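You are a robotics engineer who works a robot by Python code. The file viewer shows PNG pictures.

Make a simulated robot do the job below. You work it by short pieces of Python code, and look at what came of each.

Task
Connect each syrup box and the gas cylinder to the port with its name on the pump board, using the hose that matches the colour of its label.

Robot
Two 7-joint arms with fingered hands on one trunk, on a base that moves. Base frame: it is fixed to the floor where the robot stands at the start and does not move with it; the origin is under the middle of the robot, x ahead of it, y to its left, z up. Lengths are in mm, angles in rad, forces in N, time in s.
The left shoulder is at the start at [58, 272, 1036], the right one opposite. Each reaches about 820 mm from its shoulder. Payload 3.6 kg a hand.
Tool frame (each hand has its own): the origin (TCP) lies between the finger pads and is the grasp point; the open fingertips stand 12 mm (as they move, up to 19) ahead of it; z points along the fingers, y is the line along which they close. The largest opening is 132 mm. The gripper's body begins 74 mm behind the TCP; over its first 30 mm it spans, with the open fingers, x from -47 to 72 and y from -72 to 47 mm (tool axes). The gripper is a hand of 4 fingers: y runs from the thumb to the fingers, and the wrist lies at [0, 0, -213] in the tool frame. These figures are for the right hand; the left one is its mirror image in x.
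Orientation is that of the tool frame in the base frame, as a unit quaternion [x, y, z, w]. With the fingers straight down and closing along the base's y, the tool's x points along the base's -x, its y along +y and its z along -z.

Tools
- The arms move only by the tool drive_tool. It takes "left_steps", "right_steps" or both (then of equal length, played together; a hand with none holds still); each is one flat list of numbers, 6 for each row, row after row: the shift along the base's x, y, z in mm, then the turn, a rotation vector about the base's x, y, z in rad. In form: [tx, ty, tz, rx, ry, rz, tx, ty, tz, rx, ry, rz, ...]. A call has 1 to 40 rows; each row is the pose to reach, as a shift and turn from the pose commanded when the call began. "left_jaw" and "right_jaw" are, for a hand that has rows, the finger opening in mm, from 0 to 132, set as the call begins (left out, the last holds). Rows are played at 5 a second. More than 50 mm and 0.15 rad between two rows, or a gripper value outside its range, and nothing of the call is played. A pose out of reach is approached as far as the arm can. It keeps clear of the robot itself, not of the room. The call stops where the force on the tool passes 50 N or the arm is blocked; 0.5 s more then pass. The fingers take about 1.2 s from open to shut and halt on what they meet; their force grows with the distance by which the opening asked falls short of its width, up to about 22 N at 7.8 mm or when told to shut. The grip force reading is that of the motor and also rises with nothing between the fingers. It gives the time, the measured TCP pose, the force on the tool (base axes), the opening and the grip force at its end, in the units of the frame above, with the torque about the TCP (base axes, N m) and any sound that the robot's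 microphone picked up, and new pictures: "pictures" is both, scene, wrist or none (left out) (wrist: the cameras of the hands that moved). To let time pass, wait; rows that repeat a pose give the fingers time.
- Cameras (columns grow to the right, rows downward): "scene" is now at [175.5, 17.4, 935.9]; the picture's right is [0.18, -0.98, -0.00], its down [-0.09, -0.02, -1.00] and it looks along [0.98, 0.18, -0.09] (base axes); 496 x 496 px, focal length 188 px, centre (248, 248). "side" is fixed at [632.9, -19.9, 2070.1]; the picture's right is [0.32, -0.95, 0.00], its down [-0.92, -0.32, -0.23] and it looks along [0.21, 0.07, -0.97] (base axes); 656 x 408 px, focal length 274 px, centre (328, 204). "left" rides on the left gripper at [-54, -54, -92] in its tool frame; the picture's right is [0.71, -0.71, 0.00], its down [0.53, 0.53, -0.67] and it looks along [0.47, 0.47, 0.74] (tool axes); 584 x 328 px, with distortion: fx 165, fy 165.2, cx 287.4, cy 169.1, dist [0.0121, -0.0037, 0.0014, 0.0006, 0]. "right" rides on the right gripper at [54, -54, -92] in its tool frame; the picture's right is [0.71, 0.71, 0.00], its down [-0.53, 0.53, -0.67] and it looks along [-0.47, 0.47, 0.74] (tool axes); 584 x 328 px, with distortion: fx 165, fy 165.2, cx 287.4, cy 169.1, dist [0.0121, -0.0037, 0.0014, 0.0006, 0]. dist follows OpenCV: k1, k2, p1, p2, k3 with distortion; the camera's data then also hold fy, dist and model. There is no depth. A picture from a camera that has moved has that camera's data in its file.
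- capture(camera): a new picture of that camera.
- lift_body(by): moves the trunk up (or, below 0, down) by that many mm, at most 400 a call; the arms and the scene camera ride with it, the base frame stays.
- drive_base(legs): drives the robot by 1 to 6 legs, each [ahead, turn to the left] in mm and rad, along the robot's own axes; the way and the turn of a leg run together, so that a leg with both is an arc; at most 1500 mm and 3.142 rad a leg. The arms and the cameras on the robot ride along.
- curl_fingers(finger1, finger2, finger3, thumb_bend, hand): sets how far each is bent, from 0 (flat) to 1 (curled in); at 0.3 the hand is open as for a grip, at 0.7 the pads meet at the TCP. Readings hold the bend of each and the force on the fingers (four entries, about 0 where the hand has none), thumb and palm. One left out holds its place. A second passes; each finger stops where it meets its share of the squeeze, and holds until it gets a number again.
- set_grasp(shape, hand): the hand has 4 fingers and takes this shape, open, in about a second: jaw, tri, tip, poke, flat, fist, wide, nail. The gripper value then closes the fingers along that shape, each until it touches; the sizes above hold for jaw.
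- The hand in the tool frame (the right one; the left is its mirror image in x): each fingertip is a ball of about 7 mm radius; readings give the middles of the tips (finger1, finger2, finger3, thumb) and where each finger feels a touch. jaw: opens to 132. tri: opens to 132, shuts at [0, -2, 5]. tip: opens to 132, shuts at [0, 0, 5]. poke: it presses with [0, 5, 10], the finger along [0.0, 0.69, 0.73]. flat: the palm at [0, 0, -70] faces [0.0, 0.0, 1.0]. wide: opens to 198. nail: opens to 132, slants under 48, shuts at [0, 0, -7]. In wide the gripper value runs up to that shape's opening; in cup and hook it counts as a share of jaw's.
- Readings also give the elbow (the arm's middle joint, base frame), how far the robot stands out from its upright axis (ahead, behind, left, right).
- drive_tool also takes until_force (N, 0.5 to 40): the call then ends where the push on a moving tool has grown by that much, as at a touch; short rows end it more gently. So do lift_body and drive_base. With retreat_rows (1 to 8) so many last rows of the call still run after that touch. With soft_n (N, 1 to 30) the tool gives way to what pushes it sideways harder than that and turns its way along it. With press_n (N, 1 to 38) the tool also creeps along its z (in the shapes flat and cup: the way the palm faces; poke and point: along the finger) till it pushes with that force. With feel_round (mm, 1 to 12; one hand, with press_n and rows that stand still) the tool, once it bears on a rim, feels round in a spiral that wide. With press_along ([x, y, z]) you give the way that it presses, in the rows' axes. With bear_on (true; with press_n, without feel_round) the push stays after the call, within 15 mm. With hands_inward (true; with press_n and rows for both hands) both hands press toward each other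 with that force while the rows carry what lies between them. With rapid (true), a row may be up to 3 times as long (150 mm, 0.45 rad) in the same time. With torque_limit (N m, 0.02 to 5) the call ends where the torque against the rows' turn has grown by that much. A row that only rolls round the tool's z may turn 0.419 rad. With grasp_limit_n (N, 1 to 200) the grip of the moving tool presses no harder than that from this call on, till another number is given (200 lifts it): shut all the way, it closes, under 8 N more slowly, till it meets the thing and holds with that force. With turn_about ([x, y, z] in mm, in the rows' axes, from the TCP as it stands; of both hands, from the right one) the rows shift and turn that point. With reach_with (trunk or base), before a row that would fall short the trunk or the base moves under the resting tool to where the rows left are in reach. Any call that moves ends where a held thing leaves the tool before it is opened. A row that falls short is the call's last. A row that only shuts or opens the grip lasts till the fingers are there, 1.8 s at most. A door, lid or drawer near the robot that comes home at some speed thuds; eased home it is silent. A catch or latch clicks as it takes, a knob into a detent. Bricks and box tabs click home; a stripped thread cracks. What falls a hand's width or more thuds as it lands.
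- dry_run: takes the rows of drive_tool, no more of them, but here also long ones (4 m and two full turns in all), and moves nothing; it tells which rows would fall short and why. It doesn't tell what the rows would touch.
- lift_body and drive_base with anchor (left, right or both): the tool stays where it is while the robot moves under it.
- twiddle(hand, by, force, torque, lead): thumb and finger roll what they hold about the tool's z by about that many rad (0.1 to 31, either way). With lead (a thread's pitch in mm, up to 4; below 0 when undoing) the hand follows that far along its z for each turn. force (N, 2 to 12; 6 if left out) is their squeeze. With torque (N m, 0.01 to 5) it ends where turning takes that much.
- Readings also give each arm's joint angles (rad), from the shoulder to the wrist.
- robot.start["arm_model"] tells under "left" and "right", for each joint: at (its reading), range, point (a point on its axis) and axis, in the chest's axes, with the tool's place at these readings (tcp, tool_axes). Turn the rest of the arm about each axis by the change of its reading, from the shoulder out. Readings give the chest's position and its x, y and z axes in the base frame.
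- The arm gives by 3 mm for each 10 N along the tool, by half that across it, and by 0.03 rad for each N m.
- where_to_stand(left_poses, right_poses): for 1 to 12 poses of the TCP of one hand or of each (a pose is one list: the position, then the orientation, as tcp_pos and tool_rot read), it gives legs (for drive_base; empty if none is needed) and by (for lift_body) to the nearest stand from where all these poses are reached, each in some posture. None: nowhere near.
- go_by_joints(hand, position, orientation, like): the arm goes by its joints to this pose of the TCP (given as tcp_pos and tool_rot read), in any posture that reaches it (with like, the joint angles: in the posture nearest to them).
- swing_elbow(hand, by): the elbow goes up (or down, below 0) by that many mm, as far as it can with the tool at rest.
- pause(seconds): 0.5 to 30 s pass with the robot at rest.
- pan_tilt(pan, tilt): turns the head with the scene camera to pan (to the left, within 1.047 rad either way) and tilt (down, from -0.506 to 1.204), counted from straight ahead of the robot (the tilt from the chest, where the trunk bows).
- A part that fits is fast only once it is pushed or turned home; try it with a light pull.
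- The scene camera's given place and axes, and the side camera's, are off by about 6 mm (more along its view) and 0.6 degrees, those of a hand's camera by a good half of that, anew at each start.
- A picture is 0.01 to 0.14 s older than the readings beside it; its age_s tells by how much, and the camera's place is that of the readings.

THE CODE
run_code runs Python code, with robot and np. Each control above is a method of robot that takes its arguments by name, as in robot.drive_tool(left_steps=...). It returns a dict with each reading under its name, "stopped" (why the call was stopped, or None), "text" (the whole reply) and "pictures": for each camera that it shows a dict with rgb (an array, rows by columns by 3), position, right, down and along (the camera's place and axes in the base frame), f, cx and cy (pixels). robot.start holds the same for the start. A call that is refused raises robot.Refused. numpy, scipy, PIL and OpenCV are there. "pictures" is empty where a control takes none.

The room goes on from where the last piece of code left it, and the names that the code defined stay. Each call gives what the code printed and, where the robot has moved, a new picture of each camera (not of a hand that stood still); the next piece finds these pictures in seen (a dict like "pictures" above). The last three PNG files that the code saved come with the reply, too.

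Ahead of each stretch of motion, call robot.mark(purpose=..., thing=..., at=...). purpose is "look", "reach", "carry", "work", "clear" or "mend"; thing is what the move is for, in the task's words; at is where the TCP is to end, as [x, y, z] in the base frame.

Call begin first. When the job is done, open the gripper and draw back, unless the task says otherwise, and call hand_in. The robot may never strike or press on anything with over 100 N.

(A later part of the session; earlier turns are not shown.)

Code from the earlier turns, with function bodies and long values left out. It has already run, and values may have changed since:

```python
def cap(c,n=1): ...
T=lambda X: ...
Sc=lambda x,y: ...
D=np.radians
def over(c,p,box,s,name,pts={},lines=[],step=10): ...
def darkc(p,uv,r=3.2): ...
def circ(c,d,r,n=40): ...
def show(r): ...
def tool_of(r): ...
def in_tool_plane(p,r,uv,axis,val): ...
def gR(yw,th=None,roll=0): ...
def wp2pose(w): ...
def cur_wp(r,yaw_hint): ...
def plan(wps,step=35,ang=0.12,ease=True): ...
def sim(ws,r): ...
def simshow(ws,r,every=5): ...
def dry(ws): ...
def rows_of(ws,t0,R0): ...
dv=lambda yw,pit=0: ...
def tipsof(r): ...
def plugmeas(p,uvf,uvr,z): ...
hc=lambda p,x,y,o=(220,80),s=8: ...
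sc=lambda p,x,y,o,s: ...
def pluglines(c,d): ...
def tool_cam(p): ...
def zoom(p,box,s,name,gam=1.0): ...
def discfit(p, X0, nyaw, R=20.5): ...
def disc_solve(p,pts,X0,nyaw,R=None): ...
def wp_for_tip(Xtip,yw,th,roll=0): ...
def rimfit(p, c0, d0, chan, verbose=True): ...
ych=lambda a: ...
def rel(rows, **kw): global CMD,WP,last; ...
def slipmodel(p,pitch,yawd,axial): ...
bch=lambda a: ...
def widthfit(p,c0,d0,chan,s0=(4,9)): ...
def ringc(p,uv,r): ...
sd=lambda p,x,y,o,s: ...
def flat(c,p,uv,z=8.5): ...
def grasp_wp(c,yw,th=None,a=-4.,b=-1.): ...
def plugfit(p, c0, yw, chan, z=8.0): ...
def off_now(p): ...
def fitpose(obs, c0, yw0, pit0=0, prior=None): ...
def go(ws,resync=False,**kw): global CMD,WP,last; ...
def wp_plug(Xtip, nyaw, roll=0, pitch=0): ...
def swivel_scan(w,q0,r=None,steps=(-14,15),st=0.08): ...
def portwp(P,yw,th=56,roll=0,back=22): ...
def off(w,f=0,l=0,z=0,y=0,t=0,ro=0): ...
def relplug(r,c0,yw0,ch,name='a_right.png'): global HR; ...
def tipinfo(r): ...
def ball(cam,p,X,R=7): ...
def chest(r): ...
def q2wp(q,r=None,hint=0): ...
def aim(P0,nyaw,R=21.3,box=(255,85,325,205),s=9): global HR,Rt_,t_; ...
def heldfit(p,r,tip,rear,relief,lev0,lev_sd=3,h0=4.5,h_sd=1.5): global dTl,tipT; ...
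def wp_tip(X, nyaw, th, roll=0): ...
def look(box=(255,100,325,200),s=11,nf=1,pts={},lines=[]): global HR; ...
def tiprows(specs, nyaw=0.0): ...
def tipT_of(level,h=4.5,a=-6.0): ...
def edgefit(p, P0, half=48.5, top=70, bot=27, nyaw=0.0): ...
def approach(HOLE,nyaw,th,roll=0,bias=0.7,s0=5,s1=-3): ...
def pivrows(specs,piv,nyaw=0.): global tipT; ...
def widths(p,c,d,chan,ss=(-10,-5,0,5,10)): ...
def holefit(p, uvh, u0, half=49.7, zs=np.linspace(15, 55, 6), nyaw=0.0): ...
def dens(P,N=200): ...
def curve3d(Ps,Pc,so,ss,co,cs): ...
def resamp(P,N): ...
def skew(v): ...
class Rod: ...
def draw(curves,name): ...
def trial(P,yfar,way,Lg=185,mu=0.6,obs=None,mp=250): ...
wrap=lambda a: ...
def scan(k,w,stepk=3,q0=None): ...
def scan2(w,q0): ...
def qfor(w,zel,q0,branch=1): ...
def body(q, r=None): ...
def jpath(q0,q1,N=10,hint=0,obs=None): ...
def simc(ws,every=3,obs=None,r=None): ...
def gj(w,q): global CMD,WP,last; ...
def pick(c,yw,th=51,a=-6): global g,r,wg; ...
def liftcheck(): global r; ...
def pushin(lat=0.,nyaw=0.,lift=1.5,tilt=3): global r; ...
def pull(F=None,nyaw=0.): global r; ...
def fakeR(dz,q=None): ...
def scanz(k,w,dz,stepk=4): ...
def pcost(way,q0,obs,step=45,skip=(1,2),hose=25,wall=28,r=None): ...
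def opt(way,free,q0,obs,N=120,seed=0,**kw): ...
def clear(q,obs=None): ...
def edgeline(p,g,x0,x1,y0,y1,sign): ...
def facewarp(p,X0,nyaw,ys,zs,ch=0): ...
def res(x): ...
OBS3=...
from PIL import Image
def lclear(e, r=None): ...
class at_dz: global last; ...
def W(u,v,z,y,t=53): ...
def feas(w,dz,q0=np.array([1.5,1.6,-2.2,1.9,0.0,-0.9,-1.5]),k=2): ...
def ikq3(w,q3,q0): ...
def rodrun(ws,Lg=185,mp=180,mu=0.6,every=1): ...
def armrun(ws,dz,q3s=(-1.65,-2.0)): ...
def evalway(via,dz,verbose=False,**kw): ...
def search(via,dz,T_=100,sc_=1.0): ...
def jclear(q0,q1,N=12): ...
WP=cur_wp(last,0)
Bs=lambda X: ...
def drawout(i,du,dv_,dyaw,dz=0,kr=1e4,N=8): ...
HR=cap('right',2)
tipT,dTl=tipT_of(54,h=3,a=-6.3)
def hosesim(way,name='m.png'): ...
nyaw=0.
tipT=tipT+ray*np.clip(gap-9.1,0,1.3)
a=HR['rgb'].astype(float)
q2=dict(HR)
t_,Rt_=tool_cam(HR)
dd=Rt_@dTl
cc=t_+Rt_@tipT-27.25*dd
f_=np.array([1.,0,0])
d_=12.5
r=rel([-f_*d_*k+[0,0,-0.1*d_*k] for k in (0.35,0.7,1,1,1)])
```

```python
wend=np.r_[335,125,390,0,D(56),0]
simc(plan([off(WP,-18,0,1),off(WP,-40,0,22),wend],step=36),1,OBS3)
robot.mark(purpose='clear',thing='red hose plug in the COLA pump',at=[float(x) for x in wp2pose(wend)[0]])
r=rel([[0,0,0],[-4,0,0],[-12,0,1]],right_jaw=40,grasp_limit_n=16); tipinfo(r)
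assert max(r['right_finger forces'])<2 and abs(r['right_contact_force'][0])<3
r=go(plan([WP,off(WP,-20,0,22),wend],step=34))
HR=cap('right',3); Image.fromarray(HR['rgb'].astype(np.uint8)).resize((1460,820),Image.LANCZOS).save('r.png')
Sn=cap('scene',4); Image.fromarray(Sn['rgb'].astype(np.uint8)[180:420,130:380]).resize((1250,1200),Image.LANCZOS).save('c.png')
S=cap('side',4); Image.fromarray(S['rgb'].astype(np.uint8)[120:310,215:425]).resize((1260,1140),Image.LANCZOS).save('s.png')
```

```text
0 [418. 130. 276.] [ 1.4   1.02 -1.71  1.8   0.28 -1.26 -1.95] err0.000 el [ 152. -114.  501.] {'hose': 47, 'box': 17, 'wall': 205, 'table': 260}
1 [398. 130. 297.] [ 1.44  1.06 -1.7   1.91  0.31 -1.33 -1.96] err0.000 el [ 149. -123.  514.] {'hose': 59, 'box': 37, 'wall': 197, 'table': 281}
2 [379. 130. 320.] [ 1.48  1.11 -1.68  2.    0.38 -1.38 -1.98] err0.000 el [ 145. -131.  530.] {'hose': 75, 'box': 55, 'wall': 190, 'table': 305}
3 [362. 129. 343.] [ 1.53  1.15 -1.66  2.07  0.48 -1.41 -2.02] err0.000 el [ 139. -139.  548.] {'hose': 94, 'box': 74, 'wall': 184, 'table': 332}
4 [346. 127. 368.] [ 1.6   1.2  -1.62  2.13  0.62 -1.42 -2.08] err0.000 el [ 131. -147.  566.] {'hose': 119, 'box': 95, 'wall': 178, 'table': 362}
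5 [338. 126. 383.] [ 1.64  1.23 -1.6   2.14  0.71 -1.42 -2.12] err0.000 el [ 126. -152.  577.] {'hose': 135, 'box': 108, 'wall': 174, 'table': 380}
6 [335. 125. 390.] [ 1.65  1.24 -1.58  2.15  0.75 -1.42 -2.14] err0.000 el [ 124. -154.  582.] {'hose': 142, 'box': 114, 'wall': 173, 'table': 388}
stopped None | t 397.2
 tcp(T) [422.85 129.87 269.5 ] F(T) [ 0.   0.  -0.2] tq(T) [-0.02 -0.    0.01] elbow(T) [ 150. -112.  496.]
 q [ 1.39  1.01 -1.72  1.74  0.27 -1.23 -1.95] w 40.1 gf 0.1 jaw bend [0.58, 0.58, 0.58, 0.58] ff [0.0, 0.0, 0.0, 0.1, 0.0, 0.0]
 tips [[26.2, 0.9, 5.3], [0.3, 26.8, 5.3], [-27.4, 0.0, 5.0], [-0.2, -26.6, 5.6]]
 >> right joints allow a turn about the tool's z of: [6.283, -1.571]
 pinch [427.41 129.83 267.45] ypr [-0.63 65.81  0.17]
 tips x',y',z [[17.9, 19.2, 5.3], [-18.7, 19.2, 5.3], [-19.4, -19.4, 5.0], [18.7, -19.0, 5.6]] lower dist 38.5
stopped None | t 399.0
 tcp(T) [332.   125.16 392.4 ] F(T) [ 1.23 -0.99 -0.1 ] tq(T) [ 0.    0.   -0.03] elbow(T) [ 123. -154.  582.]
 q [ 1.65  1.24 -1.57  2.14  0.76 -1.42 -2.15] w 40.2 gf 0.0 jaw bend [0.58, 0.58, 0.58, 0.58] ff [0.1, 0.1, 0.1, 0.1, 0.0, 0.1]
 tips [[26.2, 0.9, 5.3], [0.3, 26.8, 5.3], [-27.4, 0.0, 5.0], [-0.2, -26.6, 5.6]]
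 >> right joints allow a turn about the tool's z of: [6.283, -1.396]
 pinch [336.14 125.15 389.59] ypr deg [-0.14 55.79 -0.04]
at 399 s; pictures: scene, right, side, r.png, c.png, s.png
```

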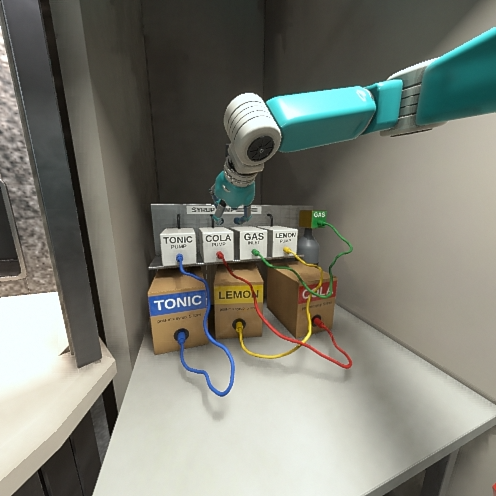

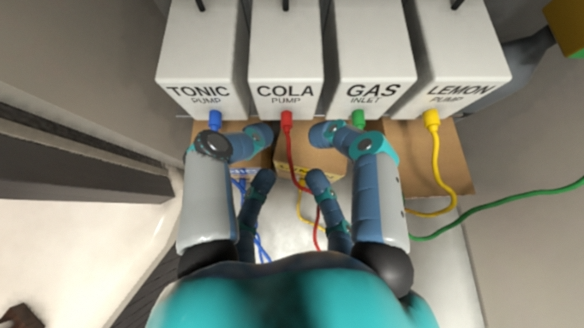

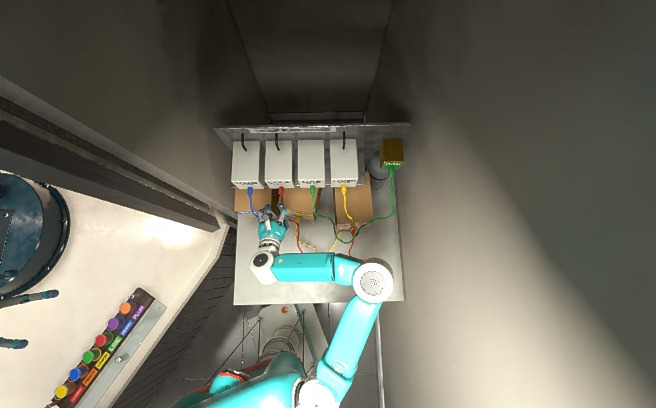

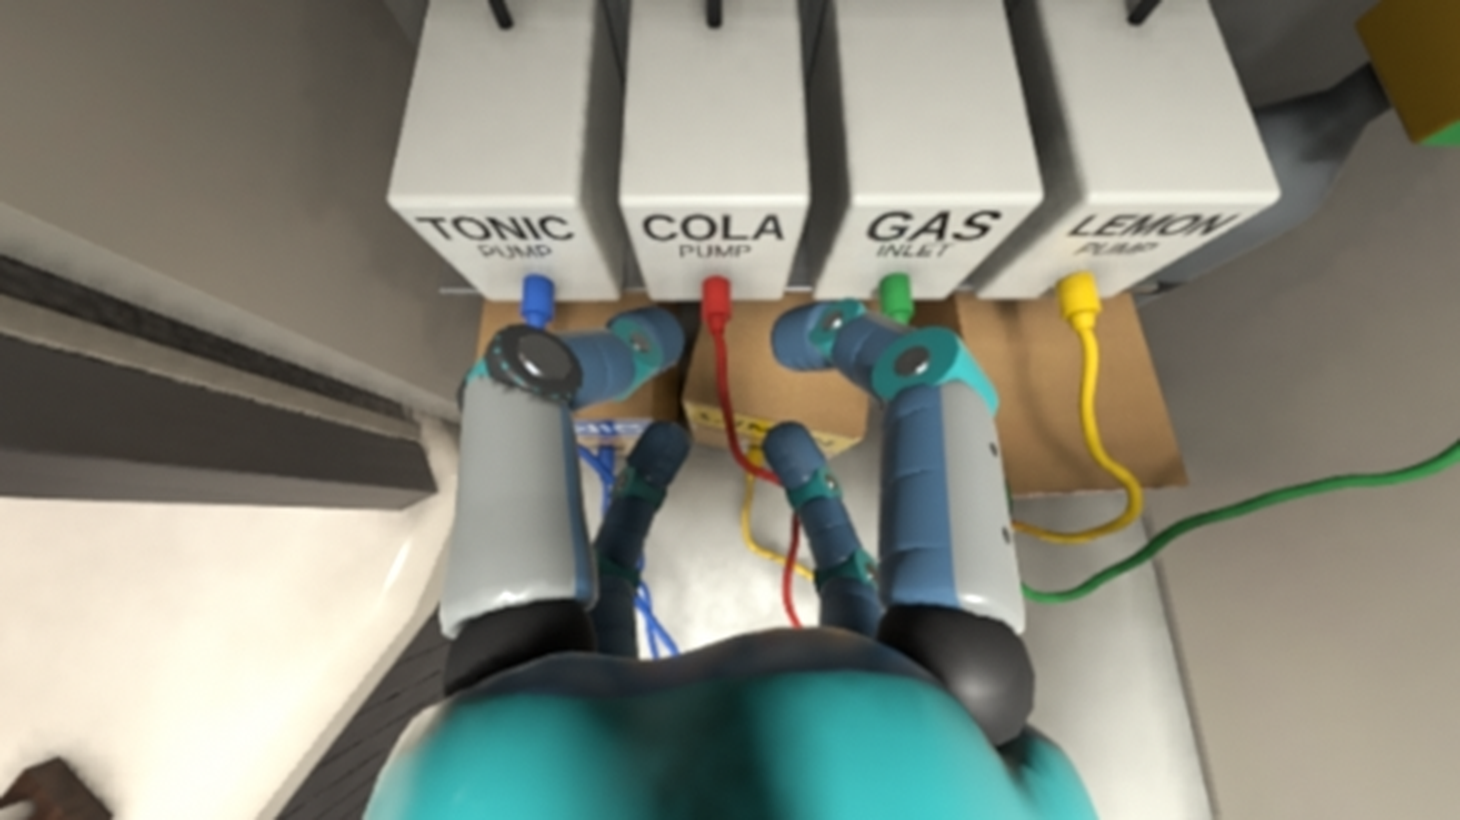

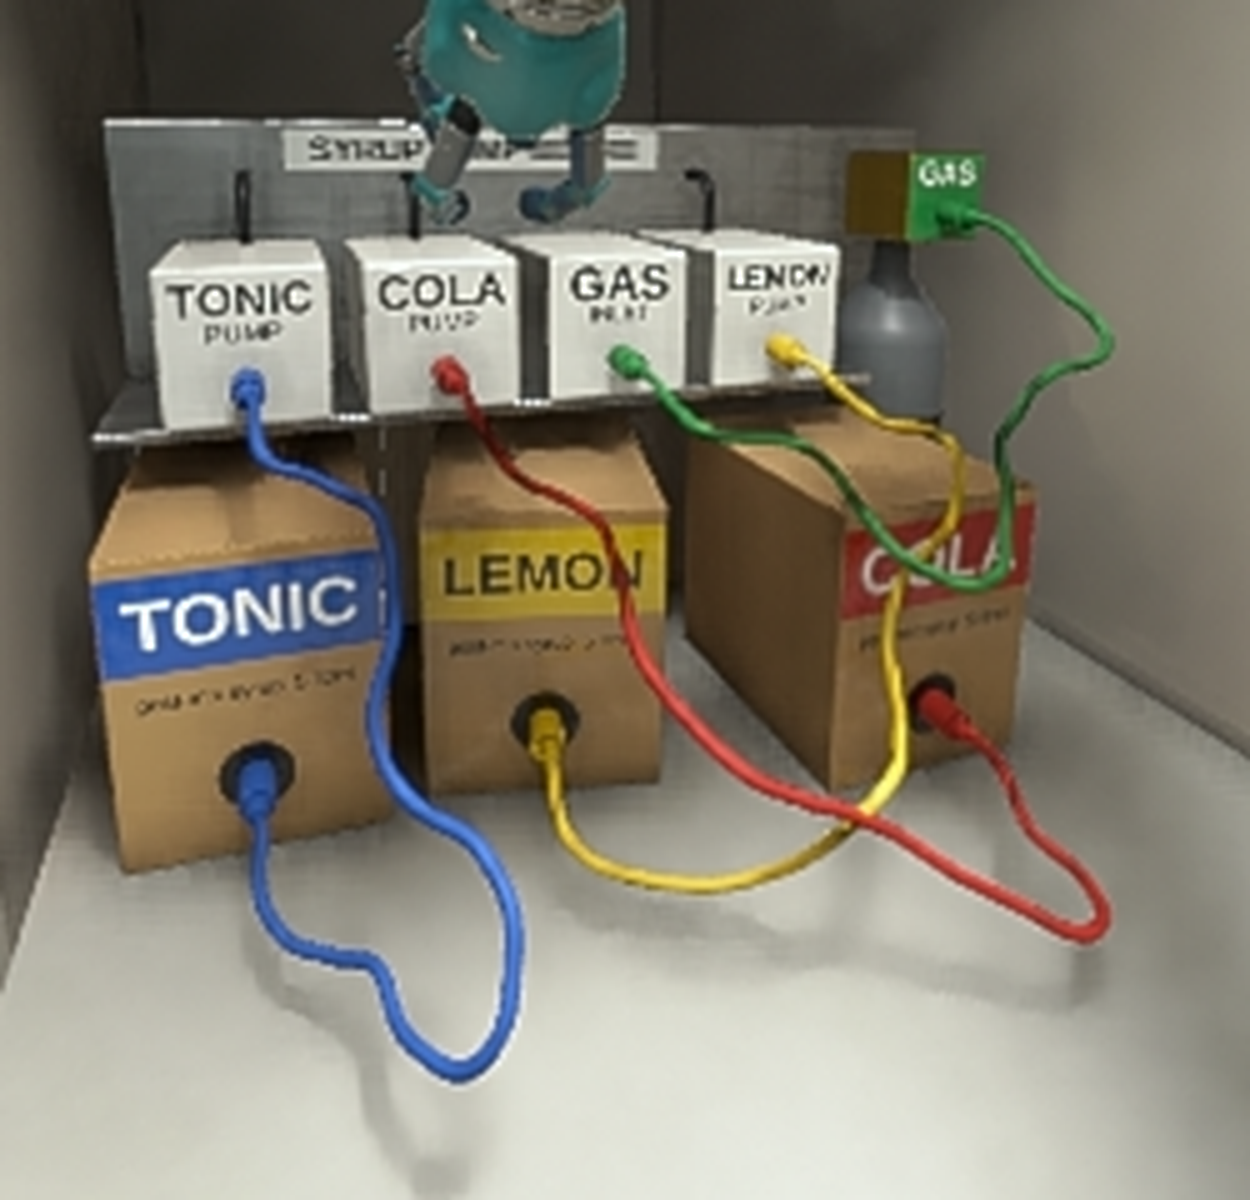

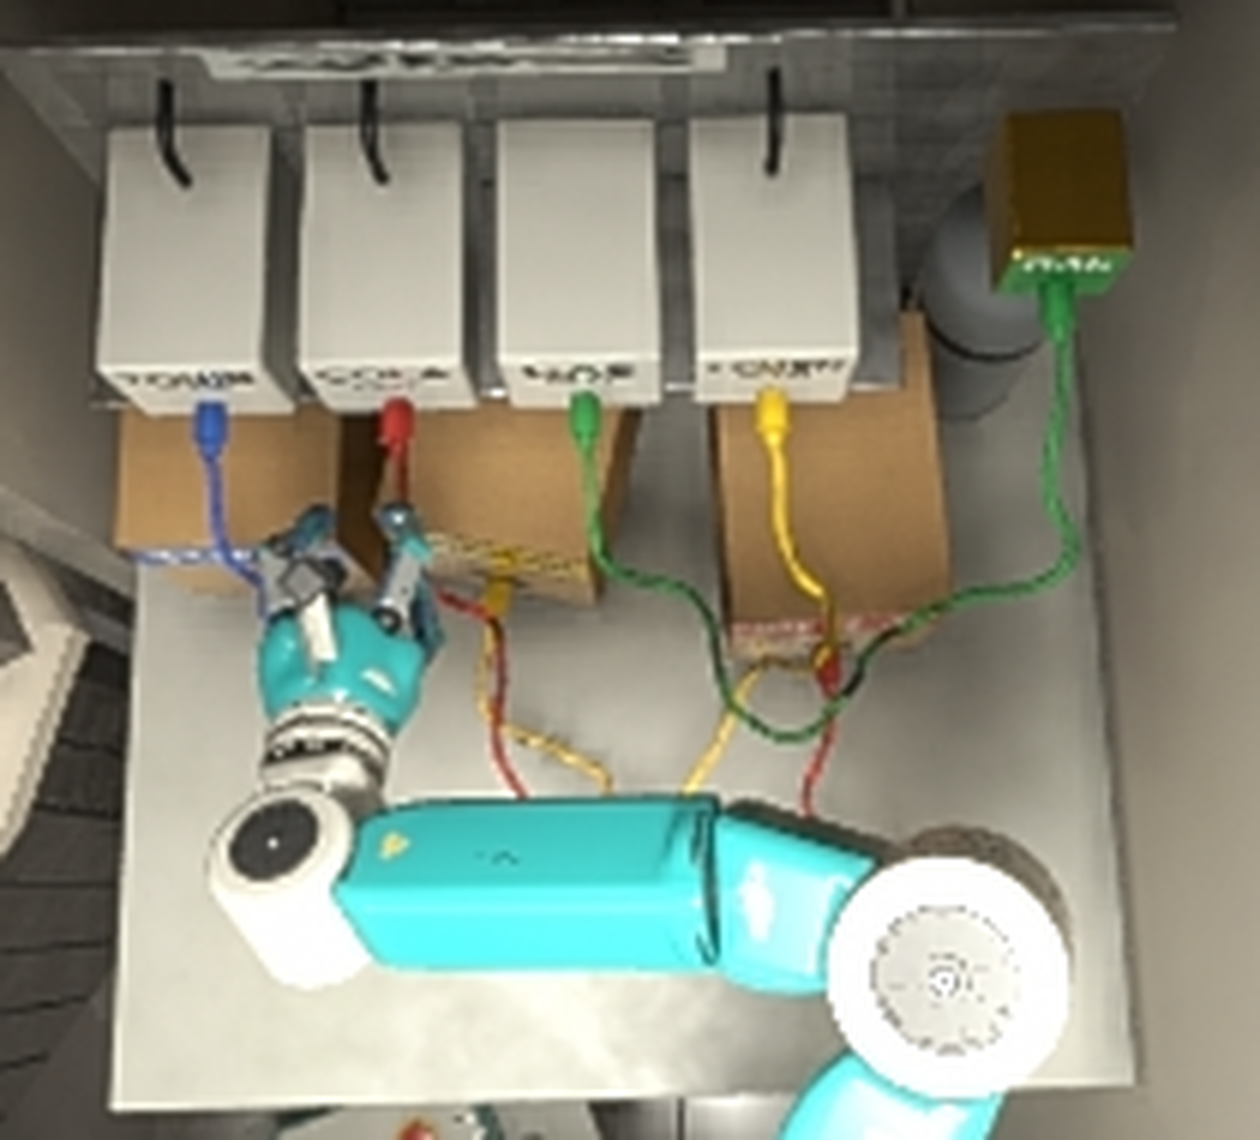

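```python
S0=robot.start['pictures']['side']['rgb'].astype(np.uint8)
Image.fromarray(np.hstack([S0[120:310,215:425],S['rgb'].astype(np.uint8)[120:310,215:425]])).resize((1680,760),Image.LANCZOS).save('s.png')
Image.fromarray(HR['rgb'].astype(np.uint8)[95:145,195:455]).resize((1560,300),Image.LANCZOS).save('r.png')
a=Sn['rgb'].astype(np.uint8); Image.fromarray(np.hstack([a[y-15:y+15,x-15:x+15] for x,y in((181,337),(239,326),(318,322),(320,223))])).resize((1440,360),Image.LANCZOS).save('c.png')
```

```text
at 399 s; pictures: s.png, r.png, c.png
```

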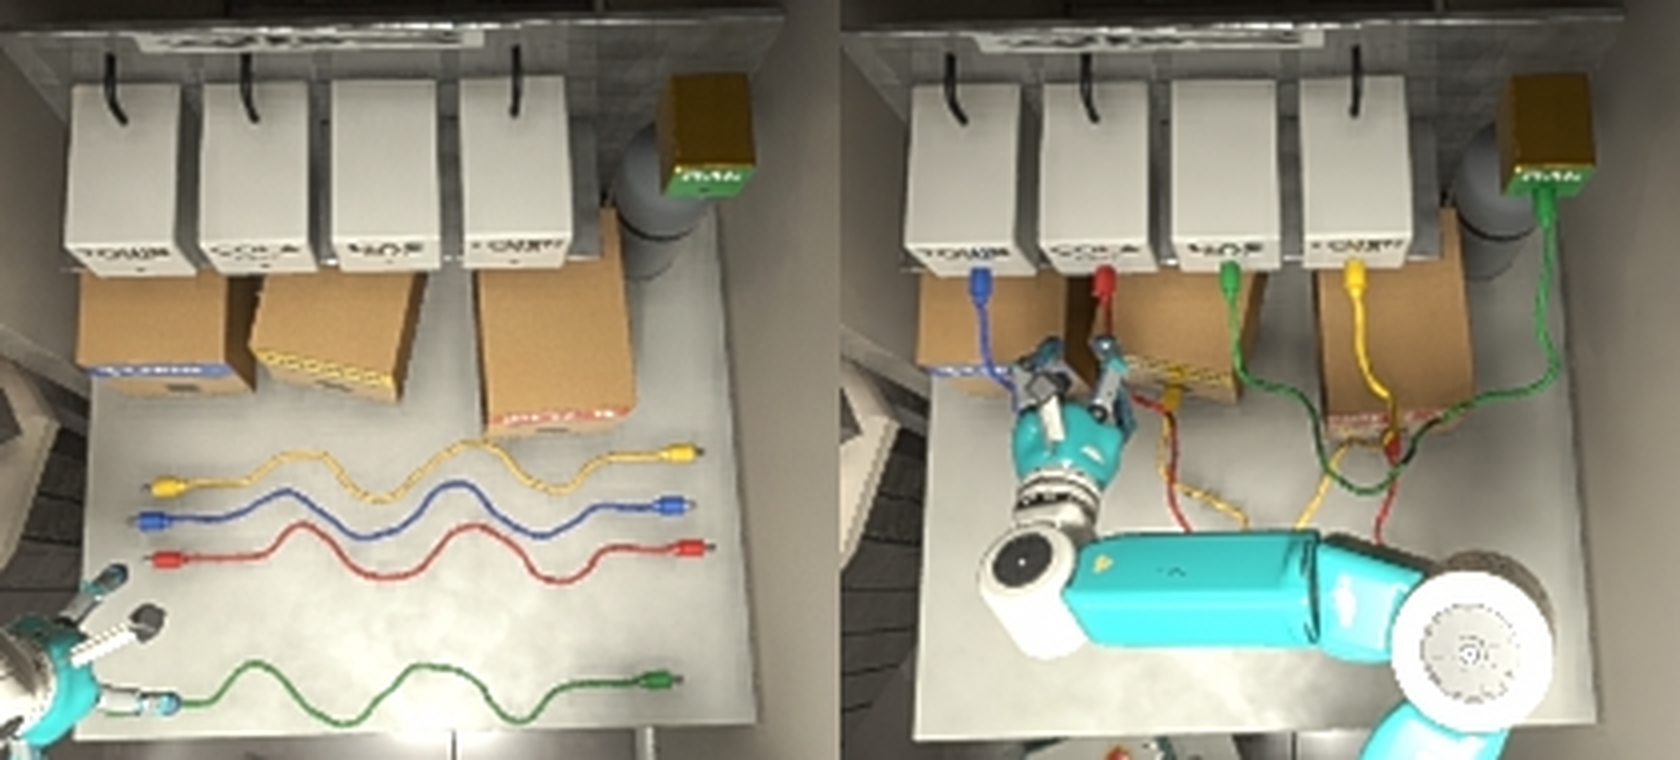

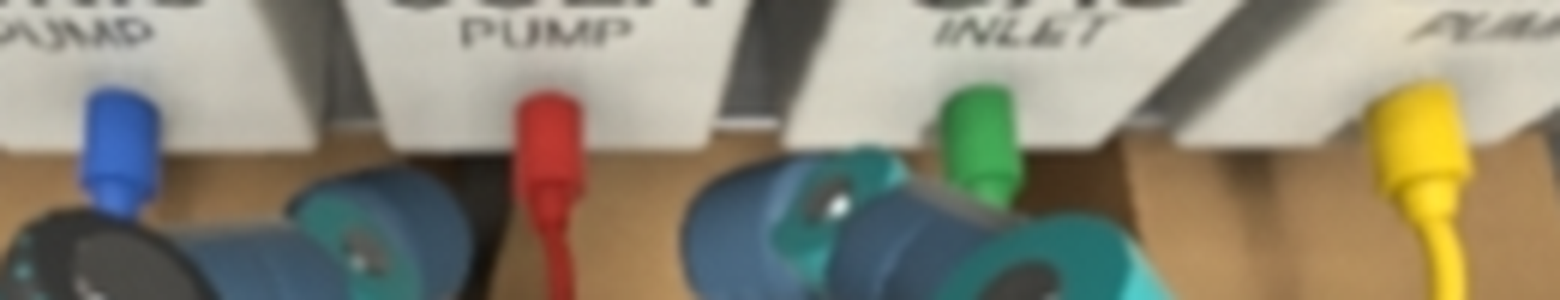

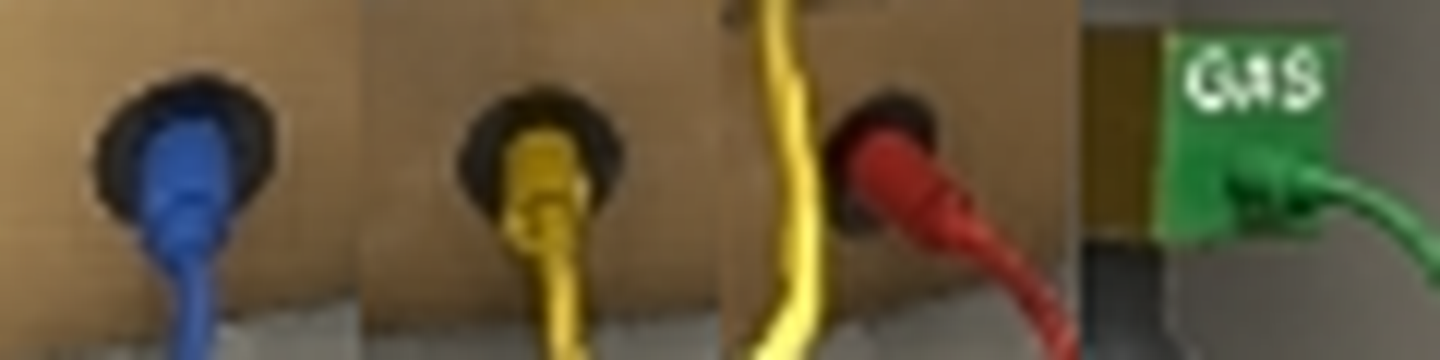

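Request:
hand_in()

```text
Handed in.
```

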